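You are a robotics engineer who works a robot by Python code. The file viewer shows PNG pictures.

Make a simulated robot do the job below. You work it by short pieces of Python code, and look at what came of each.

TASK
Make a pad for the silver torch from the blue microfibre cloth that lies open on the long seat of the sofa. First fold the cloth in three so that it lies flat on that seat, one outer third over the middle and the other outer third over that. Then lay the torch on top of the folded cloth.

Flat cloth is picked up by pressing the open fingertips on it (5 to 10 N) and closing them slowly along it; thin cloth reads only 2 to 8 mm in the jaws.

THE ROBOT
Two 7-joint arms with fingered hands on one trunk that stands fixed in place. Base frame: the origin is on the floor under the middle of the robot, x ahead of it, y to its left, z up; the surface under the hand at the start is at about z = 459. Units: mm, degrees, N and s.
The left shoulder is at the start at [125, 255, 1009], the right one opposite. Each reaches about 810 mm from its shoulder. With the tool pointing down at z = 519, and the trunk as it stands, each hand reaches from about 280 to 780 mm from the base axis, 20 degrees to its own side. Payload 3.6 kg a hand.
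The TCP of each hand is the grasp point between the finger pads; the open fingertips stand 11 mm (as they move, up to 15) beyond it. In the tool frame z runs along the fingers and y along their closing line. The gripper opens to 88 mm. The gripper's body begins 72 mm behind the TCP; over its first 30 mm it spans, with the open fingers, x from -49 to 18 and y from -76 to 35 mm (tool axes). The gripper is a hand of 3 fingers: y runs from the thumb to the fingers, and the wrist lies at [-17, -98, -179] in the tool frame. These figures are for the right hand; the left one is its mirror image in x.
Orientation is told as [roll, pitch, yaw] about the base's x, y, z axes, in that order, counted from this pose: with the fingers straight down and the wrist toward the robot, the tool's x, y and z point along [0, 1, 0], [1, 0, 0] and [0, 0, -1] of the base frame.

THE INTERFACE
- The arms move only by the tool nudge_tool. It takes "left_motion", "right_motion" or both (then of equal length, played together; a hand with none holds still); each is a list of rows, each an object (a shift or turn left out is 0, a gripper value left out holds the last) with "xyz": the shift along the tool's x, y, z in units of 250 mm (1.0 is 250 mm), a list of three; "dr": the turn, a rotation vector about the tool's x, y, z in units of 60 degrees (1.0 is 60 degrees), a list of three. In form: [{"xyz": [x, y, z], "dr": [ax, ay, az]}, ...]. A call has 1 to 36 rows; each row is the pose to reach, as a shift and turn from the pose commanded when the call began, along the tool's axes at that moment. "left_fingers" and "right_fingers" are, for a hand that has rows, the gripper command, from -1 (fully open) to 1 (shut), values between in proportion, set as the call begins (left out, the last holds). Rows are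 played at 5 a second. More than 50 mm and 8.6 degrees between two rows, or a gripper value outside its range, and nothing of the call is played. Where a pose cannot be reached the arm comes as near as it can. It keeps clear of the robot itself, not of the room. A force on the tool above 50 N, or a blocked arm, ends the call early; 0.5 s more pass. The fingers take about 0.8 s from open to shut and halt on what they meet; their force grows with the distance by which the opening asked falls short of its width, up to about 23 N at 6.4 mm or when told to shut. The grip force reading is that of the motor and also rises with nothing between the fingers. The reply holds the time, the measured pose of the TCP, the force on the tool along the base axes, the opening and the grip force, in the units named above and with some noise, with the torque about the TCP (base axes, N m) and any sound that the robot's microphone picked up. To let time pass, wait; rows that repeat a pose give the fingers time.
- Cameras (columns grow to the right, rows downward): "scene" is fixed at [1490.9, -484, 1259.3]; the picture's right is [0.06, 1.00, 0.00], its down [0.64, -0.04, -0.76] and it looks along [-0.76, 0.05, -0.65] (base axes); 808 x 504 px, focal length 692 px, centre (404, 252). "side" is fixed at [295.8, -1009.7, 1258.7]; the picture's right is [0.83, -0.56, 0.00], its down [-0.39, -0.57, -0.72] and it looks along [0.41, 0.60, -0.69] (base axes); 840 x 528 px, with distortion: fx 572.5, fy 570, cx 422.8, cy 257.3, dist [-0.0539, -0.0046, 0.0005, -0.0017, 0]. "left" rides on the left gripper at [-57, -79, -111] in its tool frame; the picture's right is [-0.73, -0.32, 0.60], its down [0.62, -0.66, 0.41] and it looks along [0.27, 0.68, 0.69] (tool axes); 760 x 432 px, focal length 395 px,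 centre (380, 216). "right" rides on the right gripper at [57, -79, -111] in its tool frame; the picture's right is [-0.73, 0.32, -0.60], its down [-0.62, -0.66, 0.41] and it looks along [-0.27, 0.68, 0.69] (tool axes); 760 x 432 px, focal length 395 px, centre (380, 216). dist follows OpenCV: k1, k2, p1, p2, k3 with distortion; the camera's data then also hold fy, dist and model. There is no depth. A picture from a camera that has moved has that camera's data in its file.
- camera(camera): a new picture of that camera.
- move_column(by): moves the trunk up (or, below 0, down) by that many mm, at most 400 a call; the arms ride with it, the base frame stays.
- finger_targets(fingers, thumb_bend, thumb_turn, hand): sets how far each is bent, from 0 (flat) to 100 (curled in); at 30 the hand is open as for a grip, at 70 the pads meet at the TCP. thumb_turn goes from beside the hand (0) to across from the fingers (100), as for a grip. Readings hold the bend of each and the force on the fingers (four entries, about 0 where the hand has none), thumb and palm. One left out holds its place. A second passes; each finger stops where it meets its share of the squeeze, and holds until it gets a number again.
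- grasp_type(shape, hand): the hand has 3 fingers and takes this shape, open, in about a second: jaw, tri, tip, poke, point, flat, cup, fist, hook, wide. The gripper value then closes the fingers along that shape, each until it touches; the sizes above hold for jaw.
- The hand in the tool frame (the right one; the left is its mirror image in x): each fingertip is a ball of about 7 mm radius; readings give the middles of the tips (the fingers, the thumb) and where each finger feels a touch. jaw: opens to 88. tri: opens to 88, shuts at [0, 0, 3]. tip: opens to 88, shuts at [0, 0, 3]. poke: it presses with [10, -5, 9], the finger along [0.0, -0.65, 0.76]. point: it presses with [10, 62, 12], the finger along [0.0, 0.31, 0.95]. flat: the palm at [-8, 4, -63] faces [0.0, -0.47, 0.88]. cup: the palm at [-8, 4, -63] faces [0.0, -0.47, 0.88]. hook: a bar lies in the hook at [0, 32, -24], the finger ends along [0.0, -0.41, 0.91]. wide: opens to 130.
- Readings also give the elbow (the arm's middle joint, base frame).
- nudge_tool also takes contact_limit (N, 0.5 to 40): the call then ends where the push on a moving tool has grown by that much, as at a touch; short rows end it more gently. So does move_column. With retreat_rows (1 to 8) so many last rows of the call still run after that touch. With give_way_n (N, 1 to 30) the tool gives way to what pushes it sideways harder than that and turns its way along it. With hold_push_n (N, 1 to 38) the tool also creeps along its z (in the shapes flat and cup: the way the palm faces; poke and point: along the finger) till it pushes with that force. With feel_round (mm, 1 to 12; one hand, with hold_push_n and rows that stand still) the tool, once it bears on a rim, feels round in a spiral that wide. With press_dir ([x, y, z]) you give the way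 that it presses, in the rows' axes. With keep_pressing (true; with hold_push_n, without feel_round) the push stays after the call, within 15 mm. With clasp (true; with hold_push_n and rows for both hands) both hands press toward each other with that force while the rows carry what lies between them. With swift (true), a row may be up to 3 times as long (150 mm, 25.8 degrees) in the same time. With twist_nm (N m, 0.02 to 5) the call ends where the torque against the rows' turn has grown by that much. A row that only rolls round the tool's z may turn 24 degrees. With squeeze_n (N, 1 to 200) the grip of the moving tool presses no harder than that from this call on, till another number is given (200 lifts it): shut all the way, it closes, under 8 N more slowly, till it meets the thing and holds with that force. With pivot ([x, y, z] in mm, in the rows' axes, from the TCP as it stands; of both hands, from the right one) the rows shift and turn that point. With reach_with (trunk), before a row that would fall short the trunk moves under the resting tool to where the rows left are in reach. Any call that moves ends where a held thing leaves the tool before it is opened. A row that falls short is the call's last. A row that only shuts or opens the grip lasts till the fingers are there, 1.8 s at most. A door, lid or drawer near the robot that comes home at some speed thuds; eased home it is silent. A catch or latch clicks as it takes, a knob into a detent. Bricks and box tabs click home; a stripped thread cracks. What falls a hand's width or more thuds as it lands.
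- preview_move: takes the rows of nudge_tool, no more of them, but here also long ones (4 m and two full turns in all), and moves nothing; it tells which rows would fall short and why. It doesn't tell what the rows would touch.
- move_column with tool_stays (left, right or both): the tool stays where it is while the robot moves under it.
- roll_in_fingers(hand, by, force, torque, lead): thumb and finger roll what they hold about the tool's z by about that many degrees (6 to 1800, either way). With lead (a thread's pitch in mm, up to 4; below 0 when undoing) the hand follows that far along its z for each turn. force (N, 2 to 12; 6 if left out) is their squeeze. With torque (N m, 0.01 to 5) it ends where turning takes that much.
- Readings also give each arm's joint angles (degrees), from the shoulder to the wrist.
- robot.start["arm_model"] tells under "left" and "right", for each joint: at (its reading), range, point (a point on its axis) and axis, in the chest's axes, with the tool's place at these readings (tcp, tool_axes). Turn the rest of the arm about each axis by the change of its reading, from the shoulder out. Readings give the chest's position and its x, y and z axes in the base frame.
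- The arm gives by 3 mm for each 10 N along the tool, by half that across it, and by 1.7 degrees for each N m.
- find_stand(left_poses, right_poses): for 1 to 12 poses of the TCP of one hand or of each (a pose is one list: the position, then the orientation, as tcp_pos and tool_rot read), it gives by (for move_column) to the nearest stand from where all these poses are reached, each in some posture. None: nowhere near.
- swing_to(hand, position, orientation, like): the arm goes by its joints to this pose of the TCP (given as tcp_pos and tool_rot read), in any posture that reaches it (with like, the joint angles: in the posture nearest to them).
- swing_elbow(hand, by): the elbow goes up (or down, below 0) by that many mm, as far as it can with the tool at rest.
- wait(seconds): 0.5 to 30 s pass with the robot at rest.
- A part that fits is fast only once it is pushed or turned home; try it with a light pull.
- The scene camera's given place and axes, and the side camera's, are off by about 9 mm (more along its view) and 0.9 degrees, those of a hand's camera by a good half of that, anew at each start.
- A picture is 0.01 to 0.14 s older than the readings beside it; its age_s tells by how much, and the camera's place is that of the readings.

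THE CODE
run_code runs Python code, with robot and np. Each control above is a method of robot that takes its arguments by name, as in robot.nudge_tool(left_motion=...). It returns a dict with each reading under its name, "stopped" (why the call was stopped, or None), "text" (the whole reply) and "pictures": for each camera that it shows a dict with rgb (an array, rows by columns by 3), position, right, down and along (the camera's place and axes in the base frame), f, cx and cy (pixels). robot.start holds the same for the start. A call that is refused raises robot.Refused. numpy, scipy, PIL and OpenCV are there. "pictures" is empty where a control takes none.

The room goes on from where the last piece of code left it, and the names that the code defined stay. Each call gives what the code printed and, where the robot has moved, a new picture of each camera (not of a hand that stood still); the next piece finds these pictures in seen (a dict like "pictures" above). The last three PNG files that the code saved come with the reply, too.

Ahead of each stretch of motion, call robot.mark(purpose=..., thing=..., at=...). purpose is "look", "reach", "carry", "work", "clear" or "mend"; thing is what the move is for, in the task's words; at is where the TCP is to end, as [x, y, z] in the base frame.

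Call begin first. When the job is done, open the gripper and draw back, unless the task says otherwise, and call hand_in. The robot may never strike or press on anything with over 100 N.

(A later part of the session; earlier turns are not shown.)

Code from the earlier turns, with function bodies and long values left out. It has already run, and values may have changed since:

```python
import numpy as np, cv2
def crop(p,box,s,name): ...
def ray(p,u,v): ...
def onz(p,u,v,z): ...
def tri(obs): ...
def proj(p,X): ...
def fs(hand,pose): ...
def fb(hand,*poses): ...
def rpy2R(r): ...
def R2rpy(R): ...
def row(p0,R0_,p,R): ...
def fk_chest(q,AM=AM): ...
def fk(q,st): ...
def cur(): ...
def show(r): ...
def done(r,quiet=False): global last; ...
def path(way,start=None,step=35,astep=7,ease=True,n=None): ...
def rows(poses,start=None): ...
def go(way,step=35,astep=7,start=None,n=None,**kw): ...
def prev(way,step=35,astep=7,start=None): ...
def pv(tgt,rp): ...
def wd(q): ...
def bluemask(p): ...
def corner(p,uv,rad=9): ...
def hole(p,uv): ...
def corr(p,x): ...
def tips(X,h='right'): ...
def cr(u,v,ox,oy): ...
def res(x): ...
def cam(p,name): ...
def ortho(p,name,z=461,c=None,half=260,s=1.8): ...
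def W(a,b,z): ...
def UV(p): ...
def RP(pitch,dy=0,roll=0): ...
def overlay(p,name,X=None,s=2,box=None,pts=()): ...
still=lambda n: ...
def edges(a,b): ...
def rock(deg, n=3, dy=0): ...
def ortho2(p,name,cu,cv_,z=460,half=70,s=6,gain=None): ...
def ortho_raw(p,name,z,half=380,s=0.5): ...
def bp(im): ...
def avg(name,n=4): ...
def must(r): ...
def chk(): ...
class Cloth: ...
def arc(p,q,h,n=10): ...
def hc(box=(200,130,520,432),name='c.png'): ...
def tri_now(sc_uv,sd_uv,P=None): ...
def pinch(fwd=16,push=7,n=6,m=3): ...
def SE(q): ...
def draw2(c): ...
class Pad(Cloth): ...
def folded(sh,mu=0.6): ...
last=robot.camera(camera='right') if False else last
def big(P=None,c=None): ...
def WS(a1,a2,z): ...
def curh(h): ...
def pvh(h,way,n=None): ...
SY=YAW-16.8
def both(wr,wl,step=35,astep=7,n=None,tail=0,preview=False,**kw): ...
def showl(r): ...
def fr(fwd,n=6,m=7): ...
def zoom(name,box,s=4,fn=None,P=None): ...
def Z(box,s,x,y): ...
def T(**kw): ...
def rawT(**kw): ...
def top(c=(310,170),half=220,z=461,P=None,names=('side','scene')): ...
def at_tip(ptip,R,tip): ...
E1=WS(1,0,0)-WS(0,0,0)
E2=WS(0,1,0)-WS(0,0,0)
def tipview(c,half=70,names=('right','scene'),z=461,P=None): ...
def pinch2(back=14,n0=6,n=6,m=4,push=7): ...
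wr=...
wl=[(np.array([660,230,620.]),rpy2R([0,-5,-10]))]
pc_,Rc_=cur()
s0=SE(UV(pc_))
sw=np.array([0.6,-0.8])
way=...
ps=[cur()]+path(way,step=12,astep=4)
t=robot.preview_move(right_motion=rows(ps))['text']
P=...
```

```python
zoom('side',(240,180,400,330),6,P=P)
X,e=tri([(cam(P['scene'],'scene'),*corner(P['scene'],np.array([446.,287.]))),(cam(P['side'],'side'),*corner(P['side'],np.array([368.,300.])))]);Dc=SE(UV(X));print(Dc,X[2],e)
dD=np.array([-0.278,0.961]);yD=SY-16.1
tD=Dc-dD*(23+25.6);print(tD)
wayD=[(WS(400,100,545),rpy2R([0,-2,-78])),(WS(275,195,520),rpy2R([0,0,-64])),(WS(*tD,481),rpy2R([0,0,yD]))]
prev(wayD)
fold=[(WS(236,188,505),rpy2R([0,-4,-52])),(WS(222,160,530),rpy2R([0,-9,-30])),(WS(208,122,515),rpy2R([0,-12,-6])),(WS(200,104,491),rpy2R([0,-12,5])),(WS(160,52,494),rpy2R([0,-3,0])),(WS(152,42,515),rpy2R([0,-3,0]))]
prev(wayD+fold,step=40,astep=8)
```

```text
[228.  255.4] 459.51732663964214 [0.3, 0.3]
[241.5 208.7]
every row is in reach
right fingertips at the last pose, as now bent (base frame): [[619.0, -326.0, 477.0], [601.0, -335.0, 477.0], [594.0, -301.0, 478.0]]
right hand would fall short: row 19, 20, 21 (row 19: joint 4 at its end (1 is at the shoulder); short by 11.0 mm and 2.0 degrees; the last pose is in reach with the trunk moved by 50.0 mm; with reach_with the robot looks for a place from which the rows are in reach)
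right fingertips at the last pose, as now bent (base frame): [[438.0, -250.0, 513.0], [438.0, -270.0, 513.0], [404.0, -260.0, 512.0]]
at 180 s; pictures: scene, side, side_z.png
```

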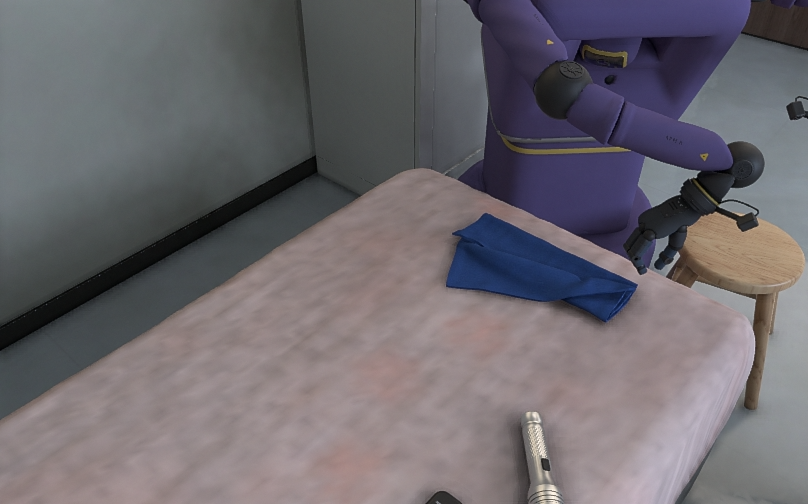

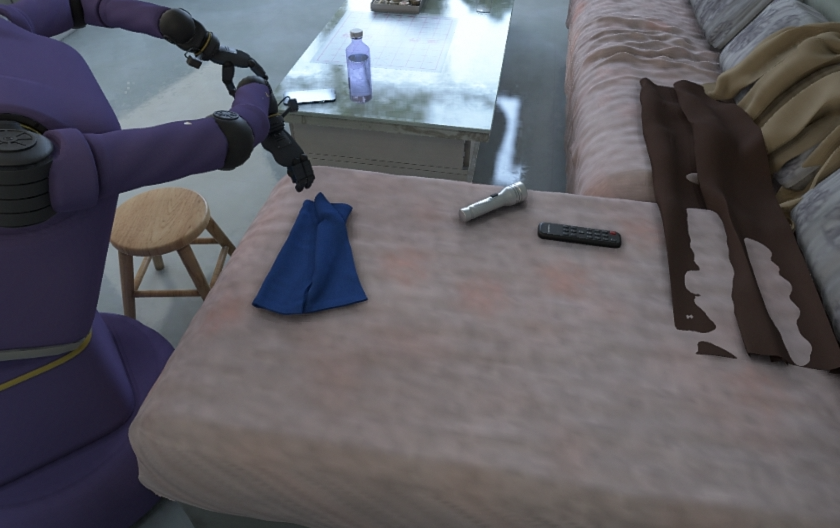

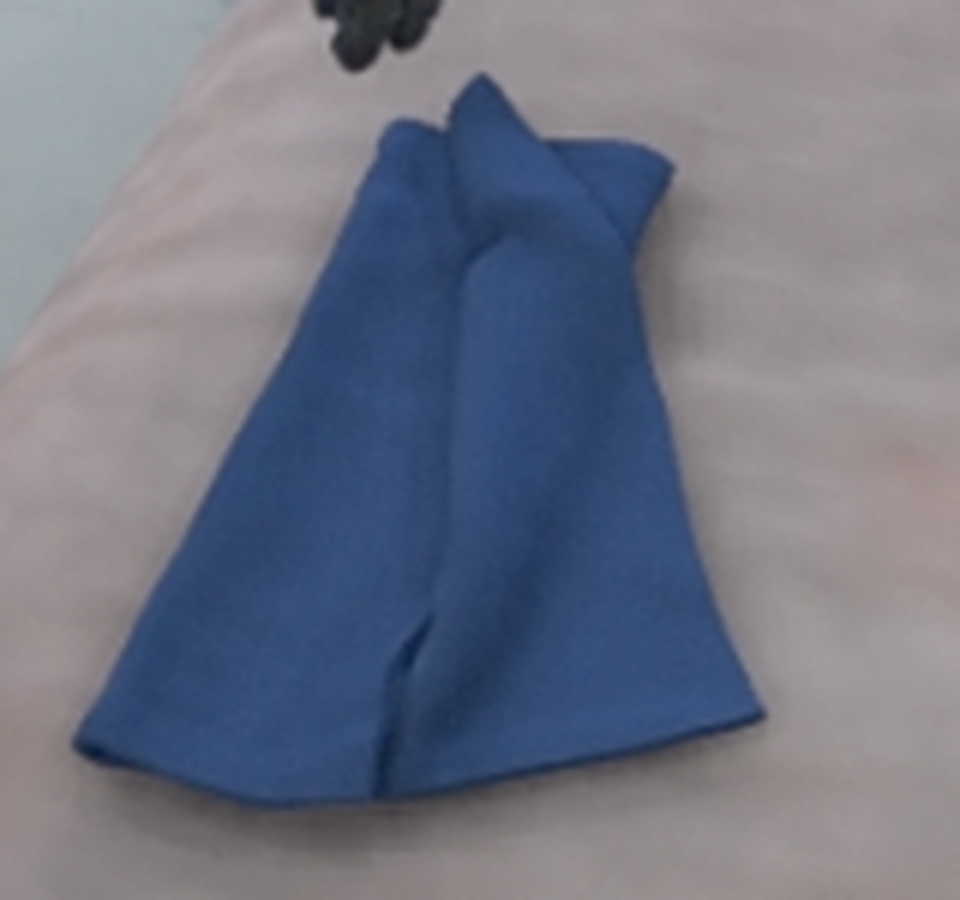

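```python
robot.mark(purpose='reach',thing='blue microfibre cloth',at=list(map(float,WS(*tD,472))))
r=done(robot.move_column(by=60));print(r['text'][-700:])
wayD=[(WS(300,175,545),rpy2R([0,-1,-68])),(WS(*(tD+[4,-2]),510),rpy2R([0,0,yD])),(WS(*tD,484),rpy2R([0,0,yD]))]
t=robot.preview_move(right_motion=rows(path(wayD+fold,None,40,8)))['text'];print(t[:300])
if t.startswith('every') and not r['stopped']:
    r=go(wayD,step=30,astep=6,right_fingers=0.42)
    print(SE(UV(tips(last))),tips(last)[:,2])
    _=tipview((240,210),90)
```

```text
t 181.2 stop None pos [654.6, -27.5, 577.0] rot [-0.3, -3.3, -86.3] F [0.1, 0.3, 0.5] M [0.0, 0.02, -0.03] w 18.9 gf 0.1
   bend [62.0, 62.0, 100.0] ff [0.1, 0.0, 0.0, 0.0, 0.1, 0.0] tips [[9.9, 17.1, 3.2], [-10.1, 16.8, 3.0], [0.7, -16.6, 1.8]] q [85.0, -18.7, -64.5, 37.2, 17.6, -115.9, 130.7]
 111.9, 40.4, -75.2, 40.6]
left_elbow: [355.5, 466.0, 773.3]
right_tcp_pos: [654.6, -27.5, 577.0]
right_tool_rot: [-0.3, -3.3, -86.3]
right_wrist_force: [0.1, 0.3, 0.5]
right_moment: [0.0, 0.02, -0.03]
right_gripper_width: 18.9
right_grip_force: 0.1
right_shape: wide
right_bend: [62.0, 62.0, 100.0]
right_finger forces: [0.1, 0.0, 0.0, 0.0, 0.1, 0.0]
right_fingertips: [[9.9, 17.1, 3.2], [-10.1, 16.8, 3.0], [0.7, -16.6, 1.8]]
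right_joint angles: [85.0, -18.7, -64.5, 37.2, 17.6, -115.9, 130.7]
right_elbow: [430.8, -130.1, 787.4]
trunk travel left (down, up): [-61.0, 696.0]
chest position: [157.5, 0.1, 916.9]
chest axes: [[0.9171, -0.0004, -0.3987], [0.0, 1.0, -0.0012], [0.3987, 0.0011, 0.9171]]
every row is in reach
right fingertips at the last pose, as now bent (base frame): [[438.0, -251.0, 512.0], [438.0, -271.0, 512.0], [404.0, -262.0, 511.0]]
t 185.0 stop None pos [601.3, -317.1, 484.2] rot [0.2, 0.0, -61.1] F [0.0, 0.1, -0.1] M [0.01, 0.04, 0.01] w 37.2 gf 0.1
   bend [53.0, 55.0, 100.0] ff [0.0, 0.0, 0.0, 0.1, 0.0, 0.1] tips [[10.5, 26.6, 3.0], [-10.2, 26.9, 3.6], [0.2, -27.1, 2.0]] q [84.4, 44.4, -97.2, 97.6, 32.8, -88.2, 128.3]
[[244.4 237.5]
 [224.4 232.1]
 [249.1 183. ]] [481.2 480.6 482.2]
at 185 s; pictures: scene, right, left, side, a.png, b.png
```

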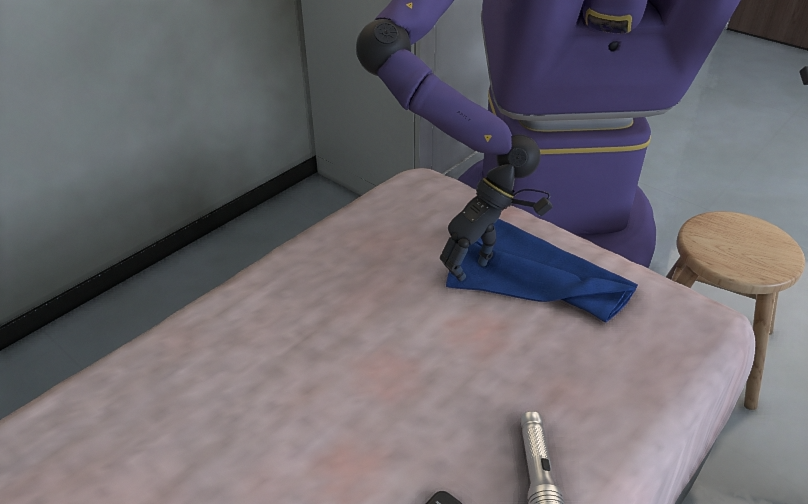

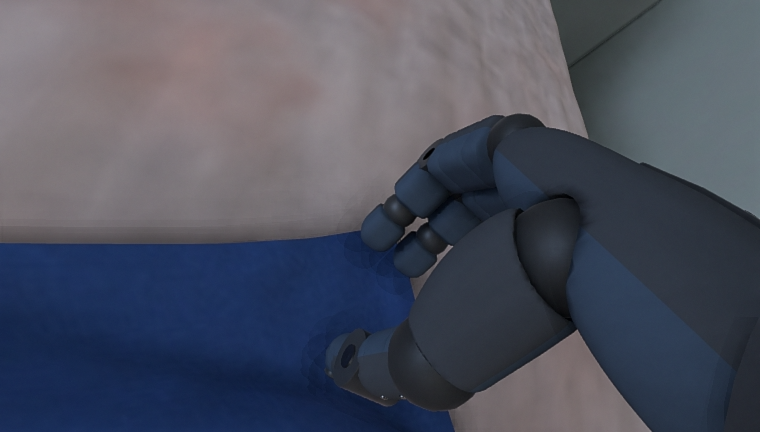

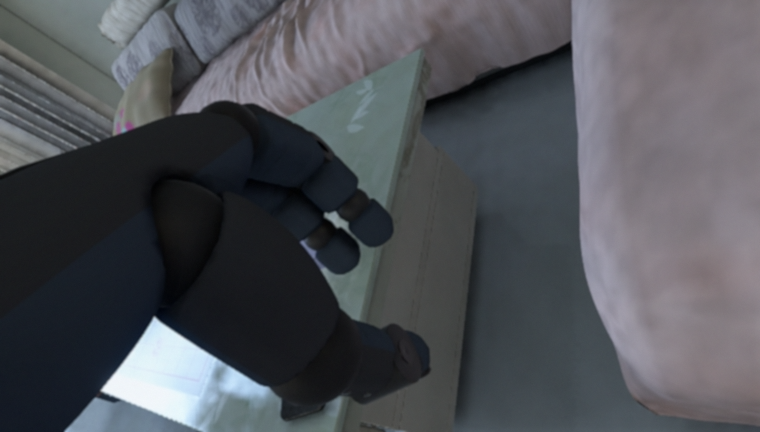

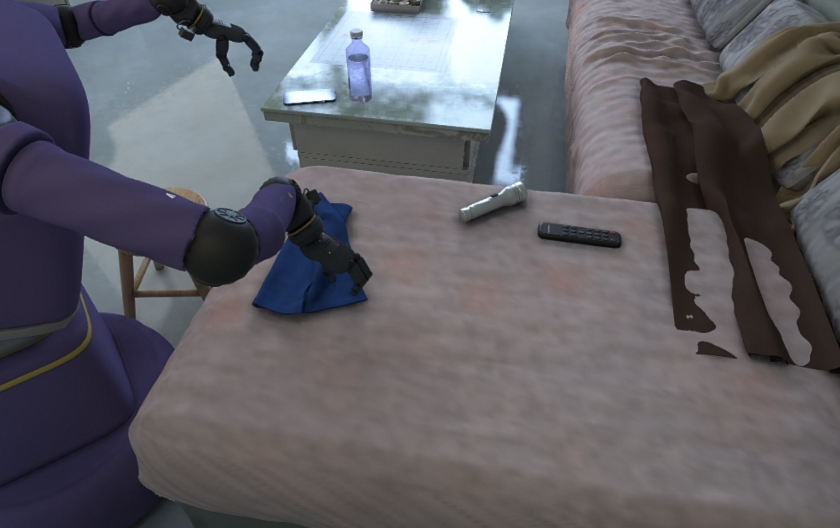

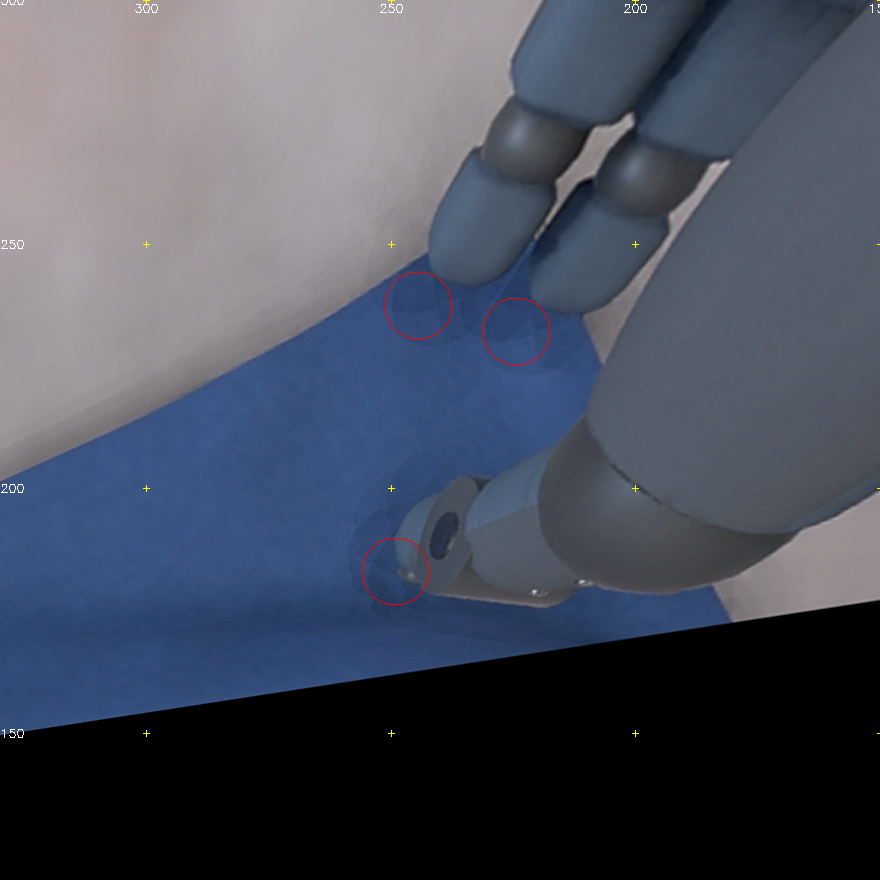

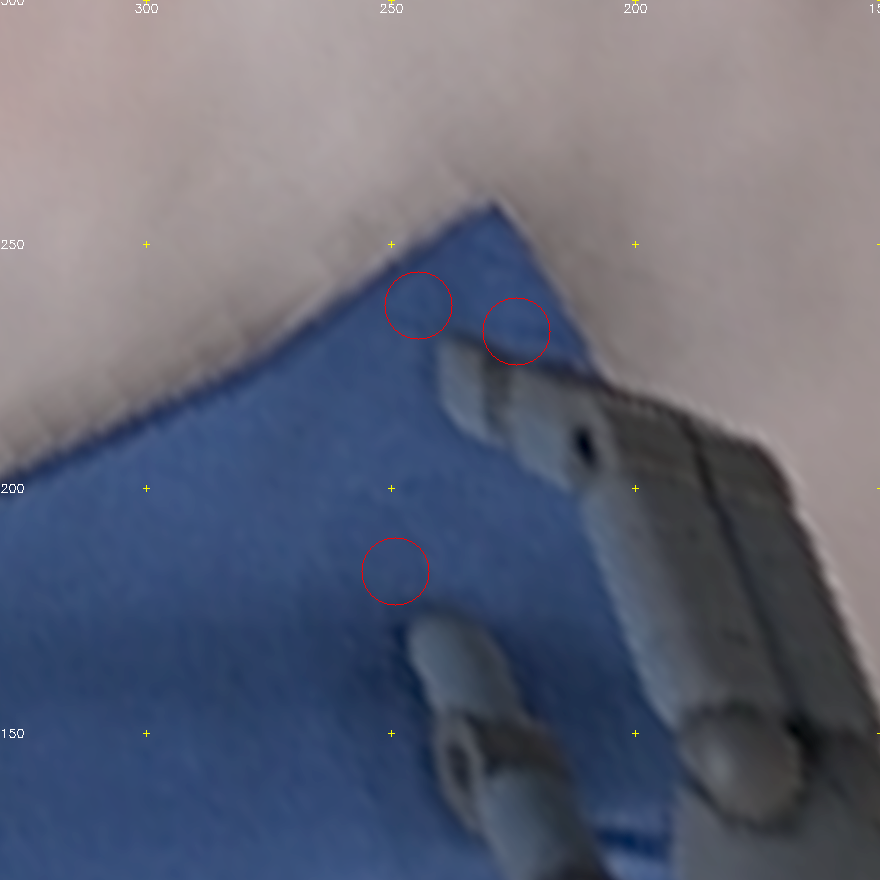

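```python
dd=cur()[1].T@(-1.5*E1+1.0*E2)
r=done(robot.nudge_tool(right_motion=[{'xyz':list(map(float,(dd+[0,0,7])/250)),'dr':[0,0,0]}]*6,hold_push_n=7))
print(SE(UV(tips(last))),tips(last)[:,2])
if not r['stopped'] and max(r['right_finger forces'])<0.5 and r['right_wrist_force'][2]>4:
    r=pinch2()
_=tipview((240,210),90)
```

```text
t 186.5 stop None pos [600.6, -320.6, 473.0] rot [0.3, -0.2, -61.3] F [-1.5, 0.5, 6.6] M [-0.05, -0.02, 0.01] w 37.2 gf 0.0
   bend [53.0, 52.0, 100.0] ff [0.1, 0.0, 0.0, 0.0, 0.0, 0.0] tips [[10.1, 25.9, 3.9], [-10.9, 26.2, 4.1], [-0.8, -28.1, 2.4]] q [83.1, 43.7, -97.2, 95.5, 31.8, -86.7, 128.5]
[[241.2 238.7]
 [220.9 233.2]
 [245.6 183.8]] [469.2 468.9 470.5]
t 189.9 stop None pos [596.7, -309.8, 471.8] rot [0.4, -0.6, -61.4] F [3.3, -6.4, 7.1] M [-0.09, -0.03, 0.03] w 0.0 gf 23.1
   bend [72.0, 65.0, 100.0] ff [0.0, 0.0, 0.0, 0.0, 0.0, 0.1] tips [[11.0, 2.4, 4.5], [-9.8, 1.8, 4.2], [0.5, -11.7, 2.1]] q [82.5, 42.9, -96.9, 96.7, 31.0, -88.7, 129.8]
[[253.3 206. ]
 [233.5 199.7]
 [247.1 189.5]] [467.4 467.6 469.6]
at 190 s; pictures: scene, right, side, a.png, b.png
```

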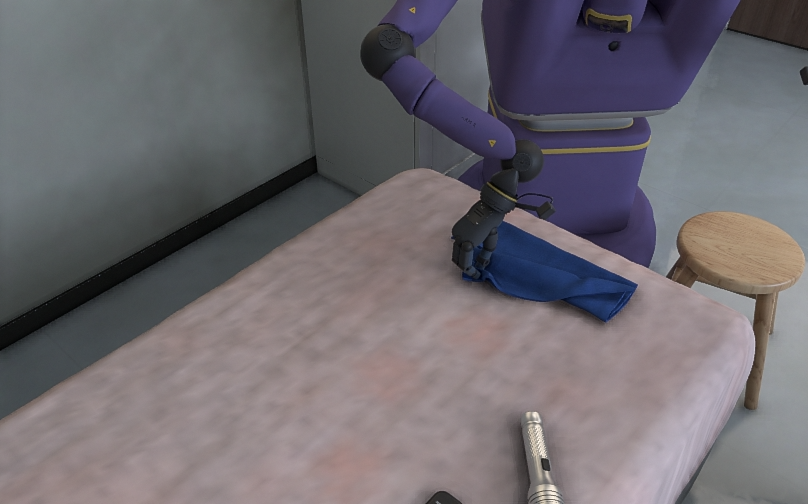

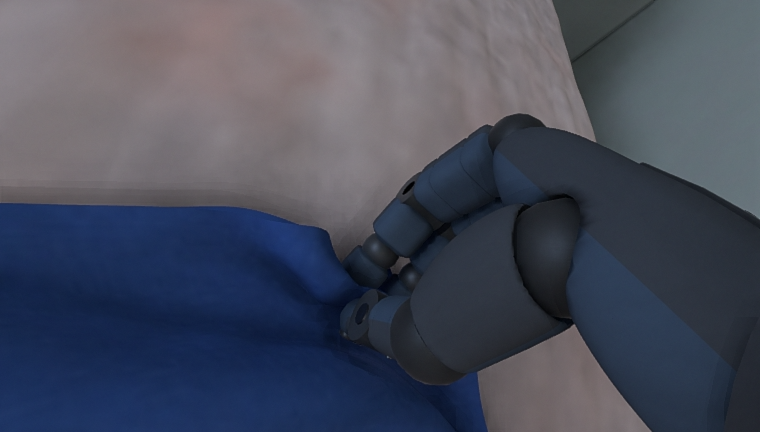

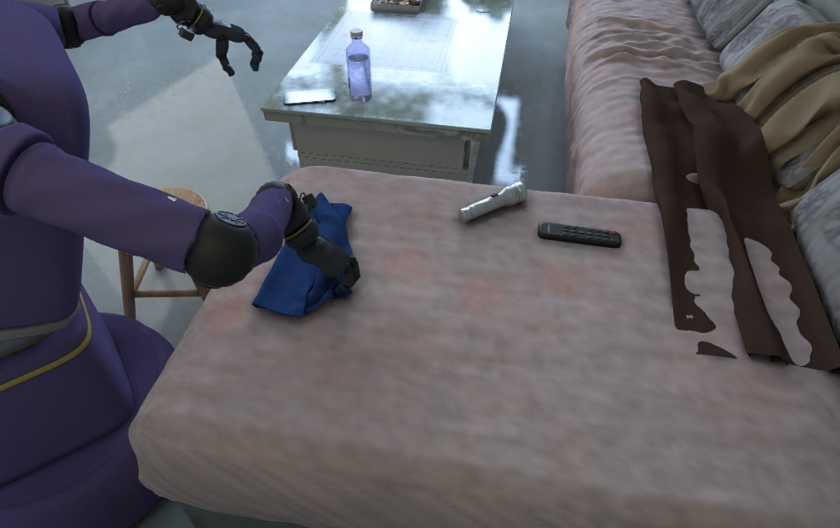

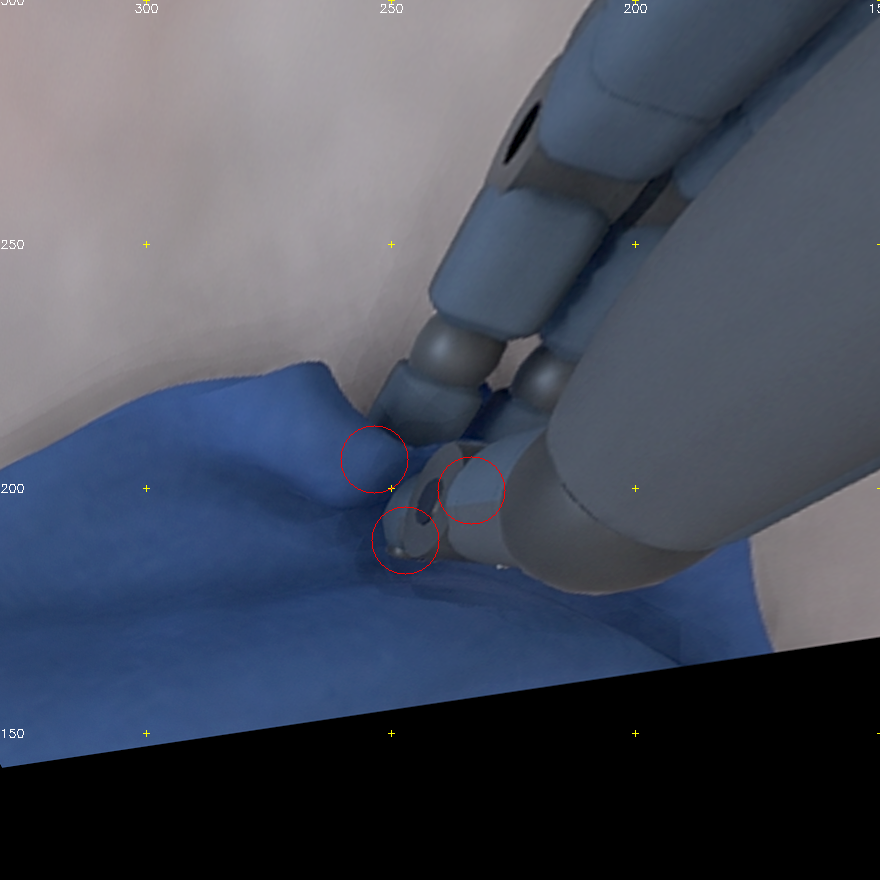

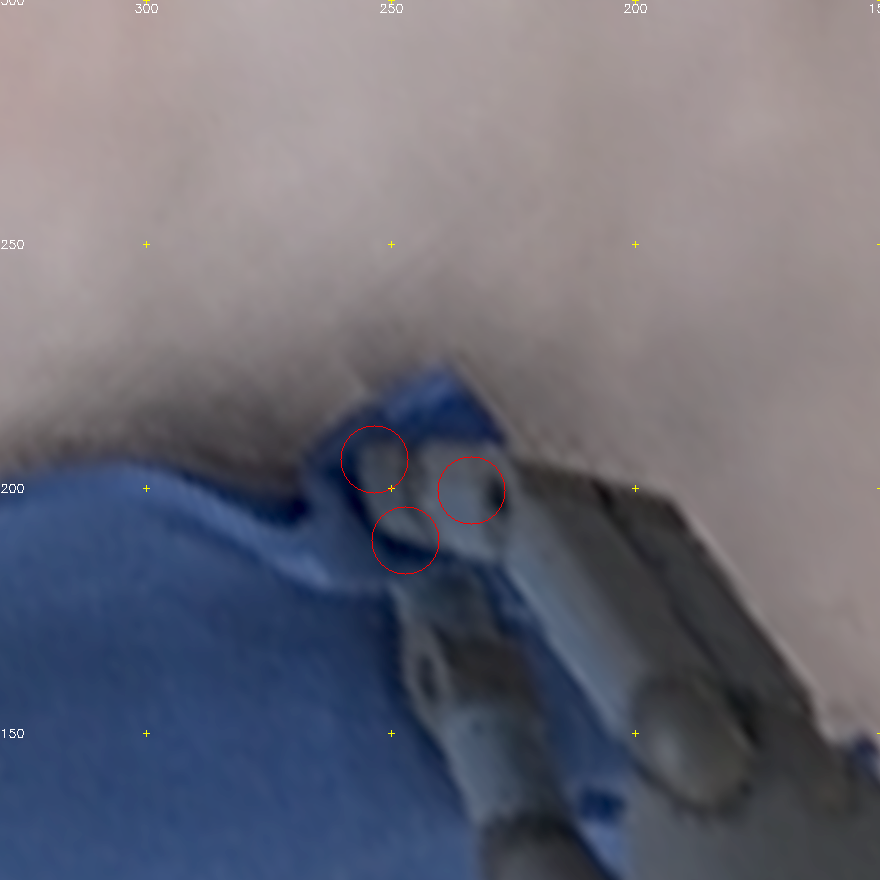

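```python
print(SE(UV(cur()[0])))
fold=[(WS(237,190,505),rpy2R([0,-4,-53])),(WS(222,160,532),rpy2R([0,-9,-30])),(WS(208,122,517),rpy2R([0,-12,-5])),(WS(202,103,495),rpy2R([0,-12,6]))]
ps=path(fold,step=13,astep=5)
t=robot.preview_move(right_motion=rows(ps))['text'];print(t[:200],len(ps))
if t.startswith('every'):
    robot.mark(purpose='work',thing='blue microfibre cloth',at=list(map(float,fold[-1][0])))
    r=done(robot.nudge_tool(right_motion=rows(ps)))
    P=top();zoom('scene',(400,190,650,380),5,P=P)
```

```text
[243.4 200.6]
every row is in reach
right fingertips at the last pose, as now bent (base frame): [[497.0, -258.0, 489.0], [499.0, -278.0, 489.0], [484.0, -268.0, 488.0]] 17
t 193.7 stop None pos [495.1, -267.4, 493.3] rot [0.4, -11.9, 6.1] F [0.2, -0.3, 0.5] M [0.02, -0.01, 0.0] w 0.0 gf 23.1
   bend [72.0, 66.0, 100.0] ff [0.0, 0.0, 0.0, 0.0, 0.1, 0.0] tips [[10.9, 0.6, 4.4], [-10.4, 1.4, 4.6], [2.1, -13.2, 2.8]] q [83.7, 64.4, -118.5, 125.3, -17.9, -57.4, 107.2]
at 194 s; pictures: scene, right, side, a.png, b.png, scene_z.png
```

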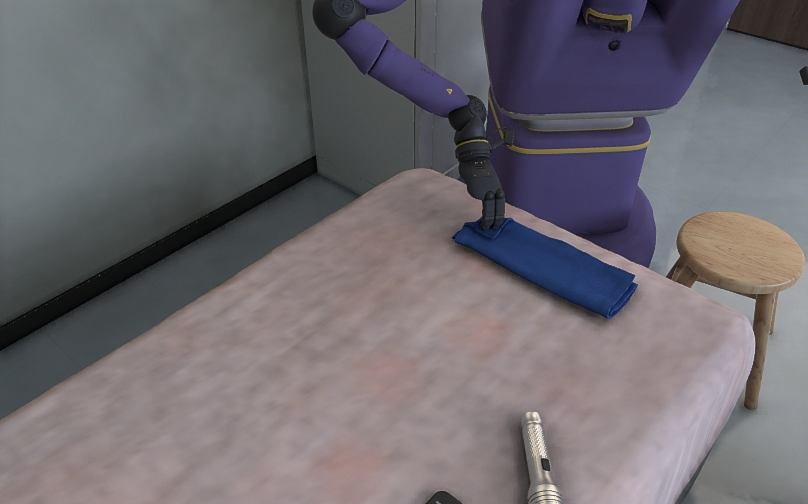

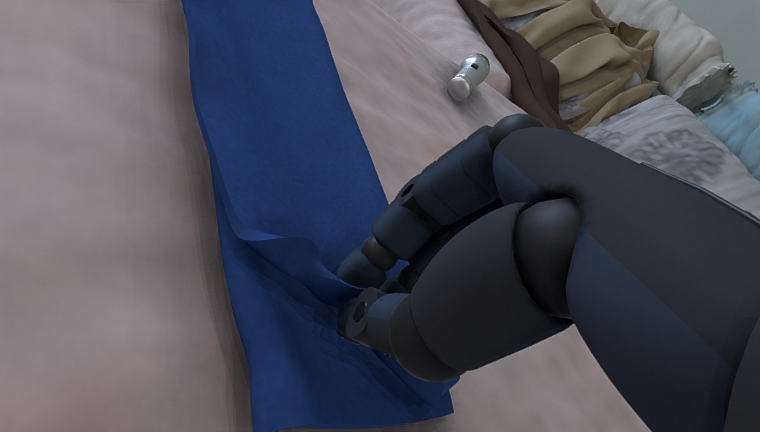

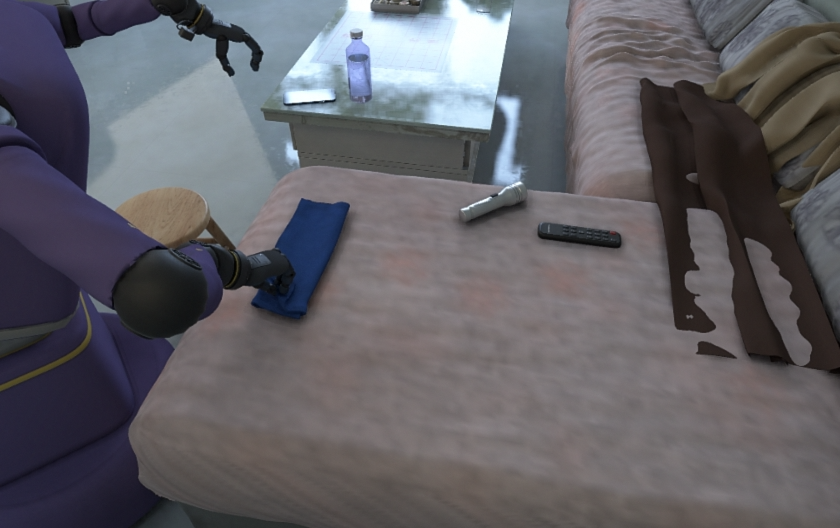

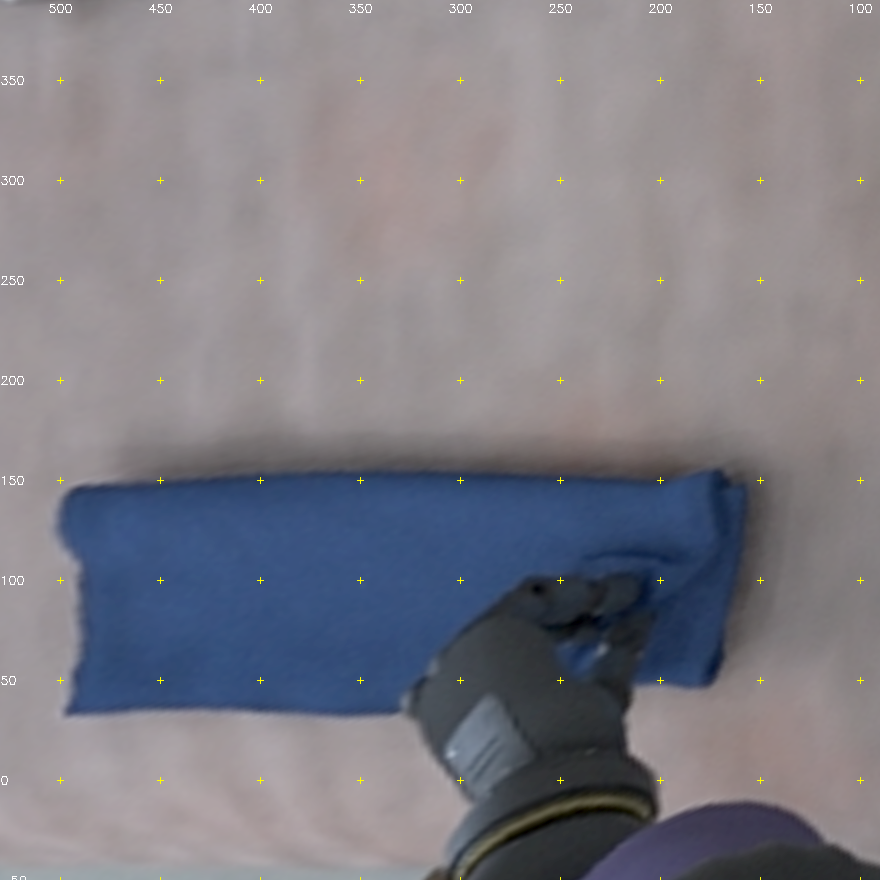

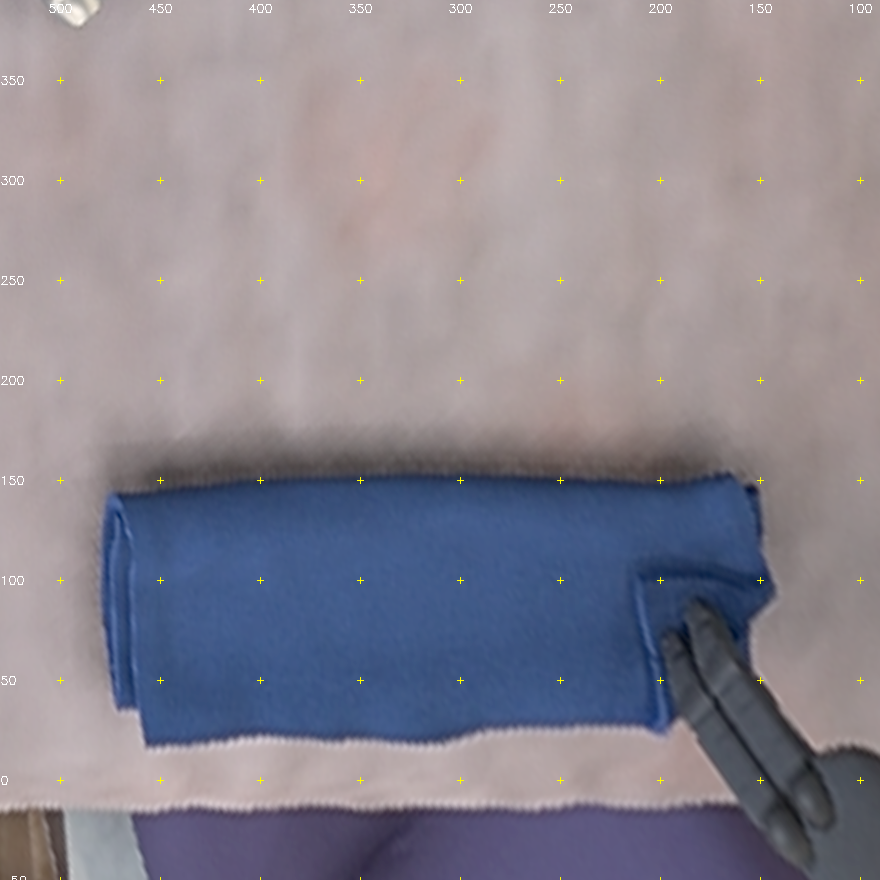

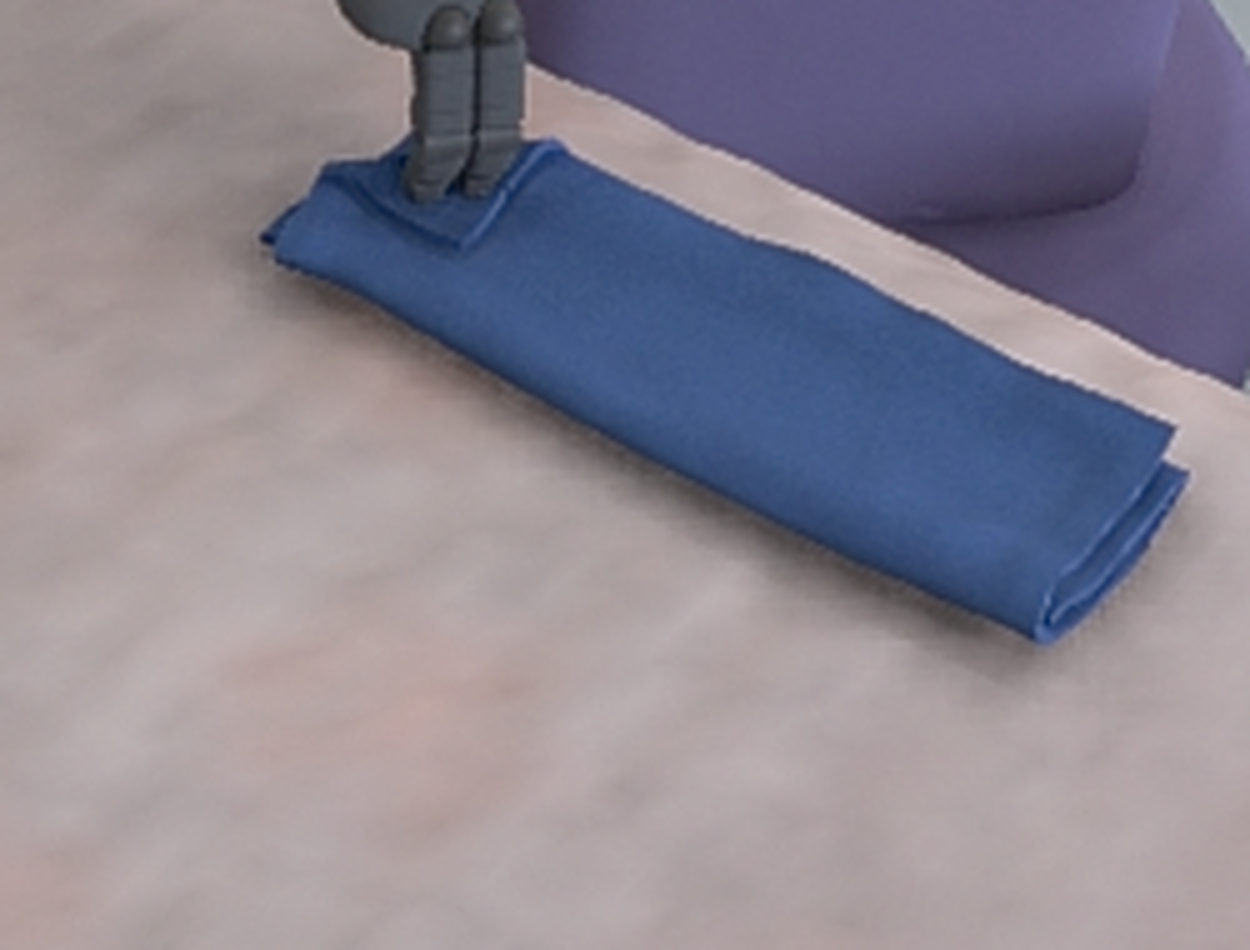

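```python
pc_,Rc_=cur();s0=SE(UV(pc_));print(s0,pc_[2])
sw=np.array([-0.68,-0.73])
way=[(WS(*(s0+sw*25),495),rpy2R([0,-8,4])),(WS(*(s0+sw*66),497),rpy2R([0,-3,0])),(WS(*(s0+sw*78),524),rpy2R([0,-3,0]))]
ps=[cur()]+path(way,step=12,astep=4)
t=robot.preview_move(right_motion=rows(ps))['text'];print(t[:300],len(ps))
if t.startswith('every'):
    robot.mark(purpose='work',thing='blue microfibre cloth',at=list(map(float,way[-1][0])))
    r=done(robot.nudge_tool(right_motion=rows(ps),right_fingers=0.72))
    P=top();zoom('scene',(400,190,650,380),5,P=P)
```

```text
[201.  99.] 493.3
every row is in reach
right fingertips at the last pose, as now bent (base frame): [[419.0, -255.0, 520.0], [419.0, -275.0, 519.0], [405.0, -263.0, 521.0]] 11
t 197.5 stop None pos [417.7, -264.0, 523.6] rot [0.2, -2.8, -0.1] F [0.1, -0.4, 0.0] M [0.0, 0.0, 0.01] w 17.3 gf 0.1
   bend [62.0, 62.0, 100.0] ff [0.0, 0.0, 0.1, 0.0, 0.1, 0.0] tips [[9.5, 16.8, 3.2], [-10.3, 17.0, 2.6], [-0.4, -16.8, 2.9]] q [83.1, 69.4, -119.5, 141.5, -8.3, -71.0, 102.9]
at 197 s; pictures: scene, right, side, a.png, b.png, scene_z.png
```

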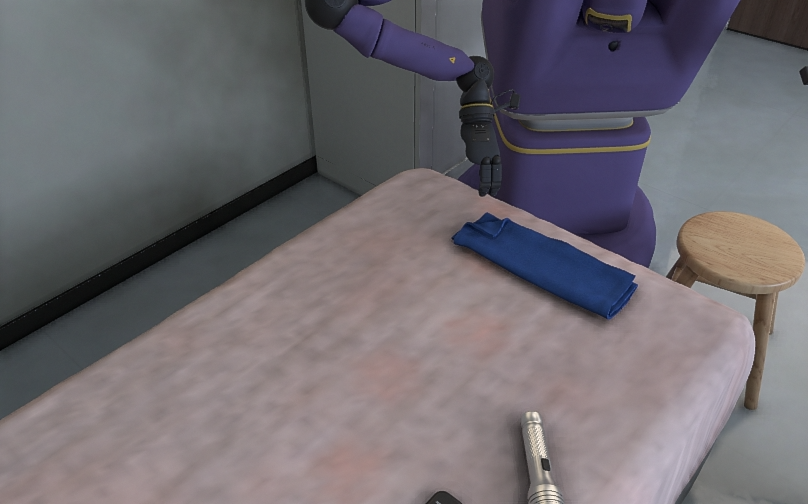

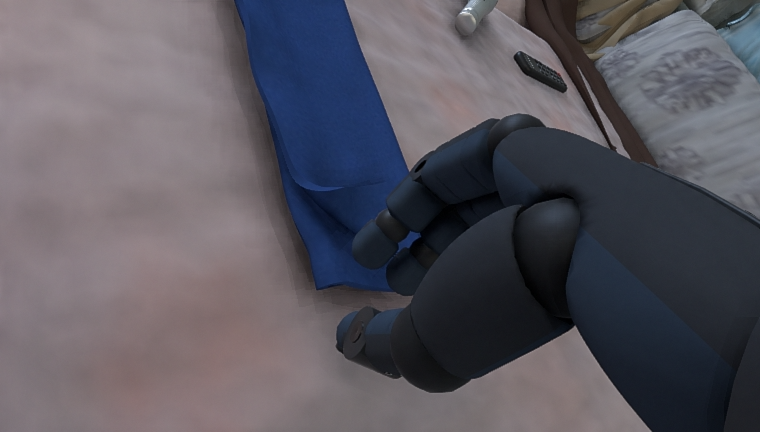

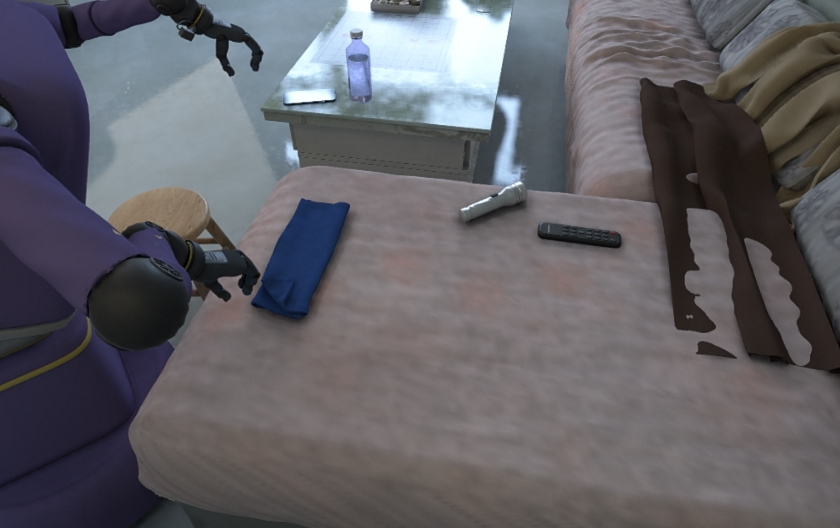

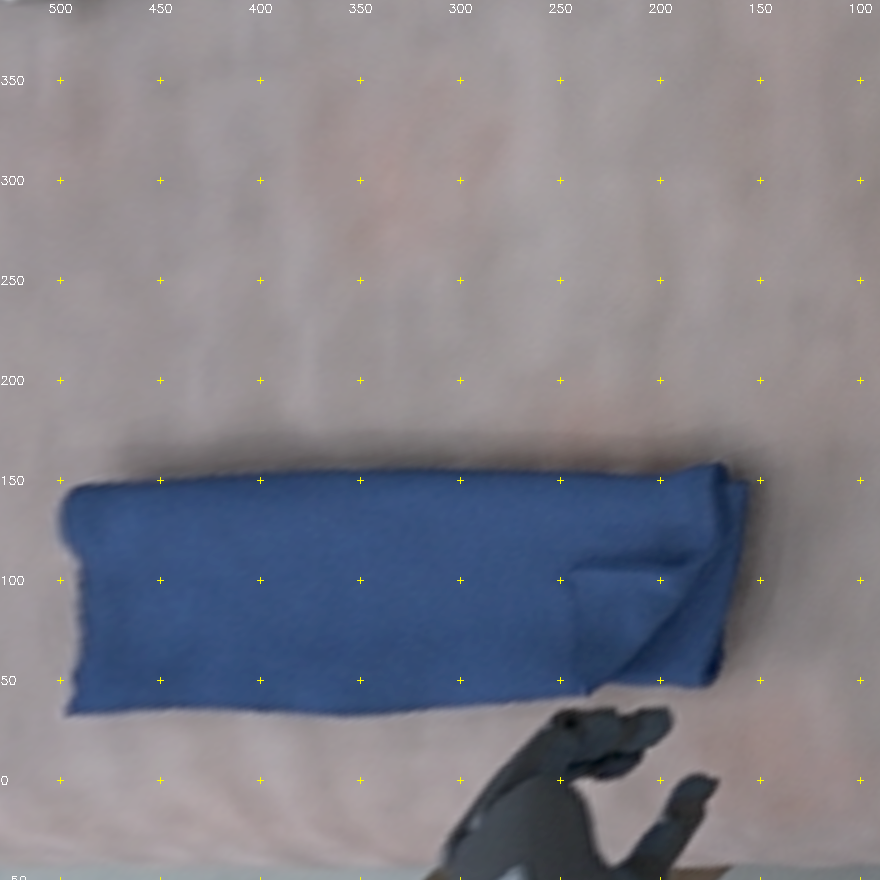

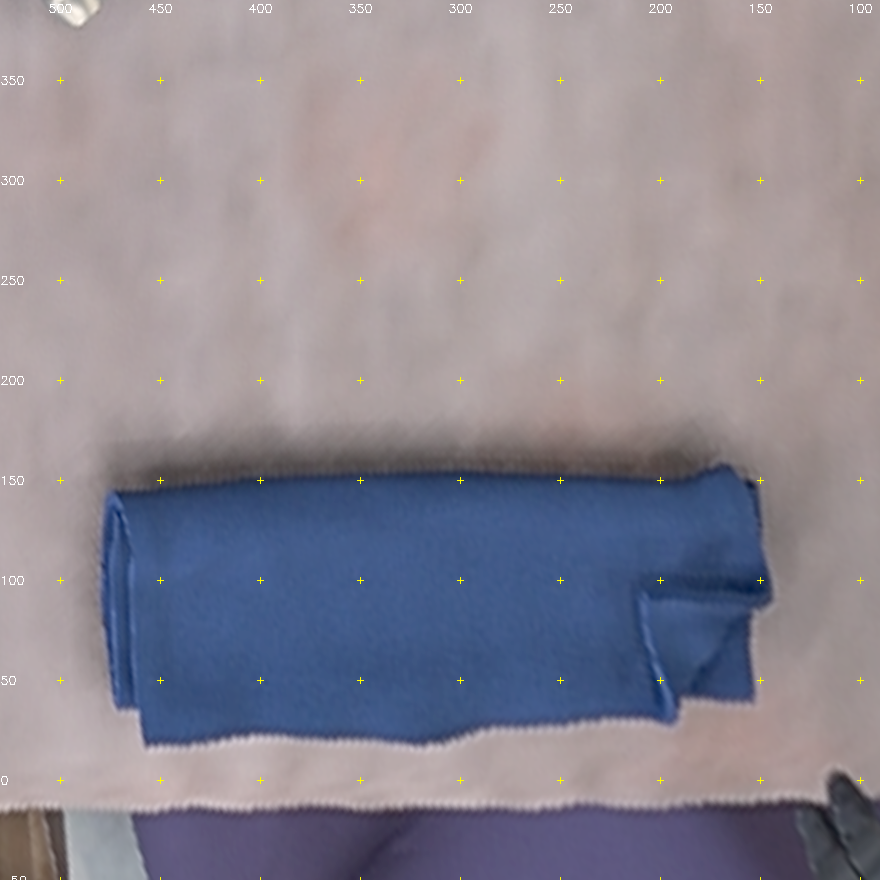

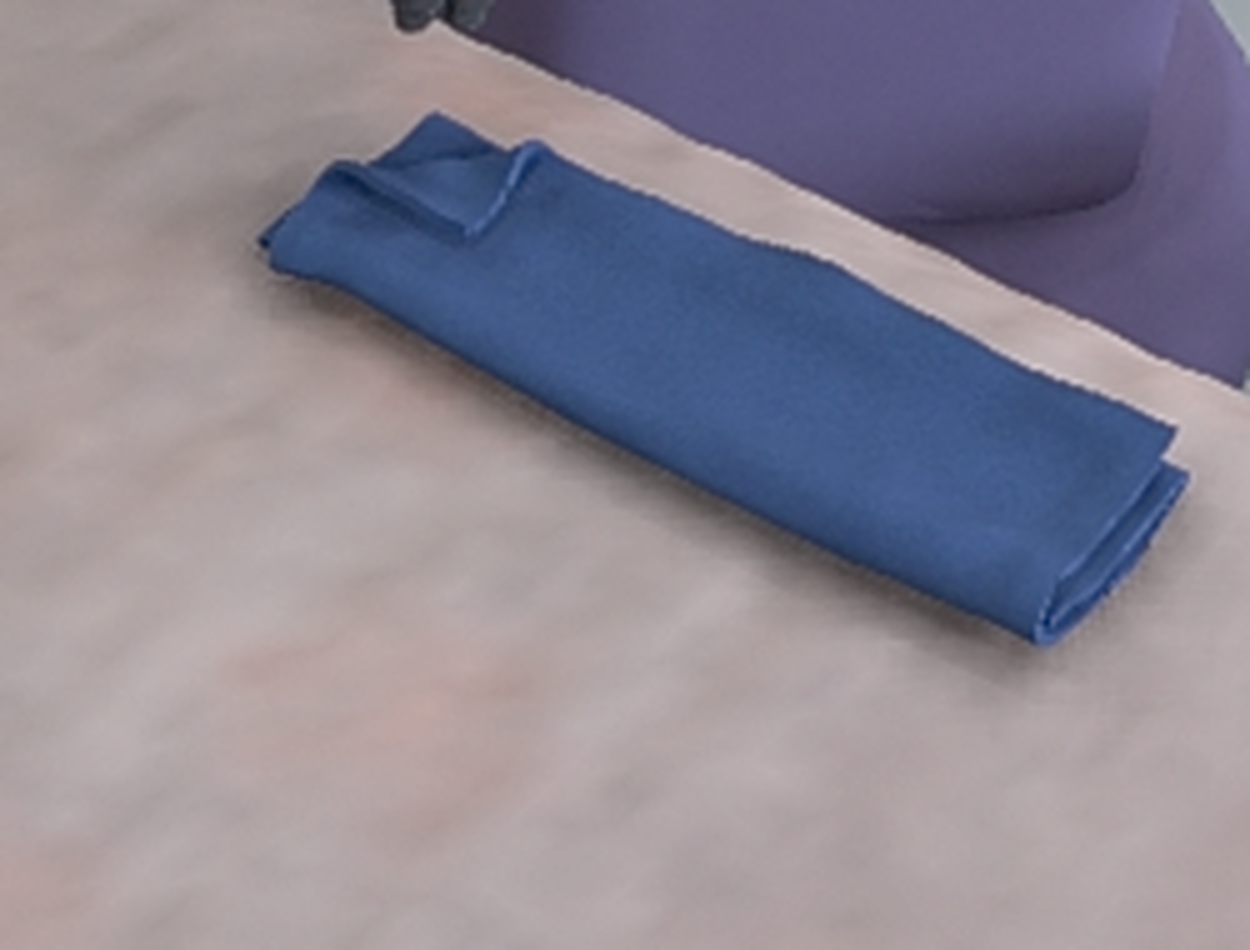

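```python
P={k:robot.camera(camera=k)['pictures'][k] for k in ['scene','side','right']}
zoom('scene',(440,200,540,270),10,P=P);zoom('side',(240,260,330,330),10,P=P);zoom('right',(250,130,430,310),5,P=P)
```

```text
at 197 s; pictures: scene_z.png, side_z.png, right_z.png
```

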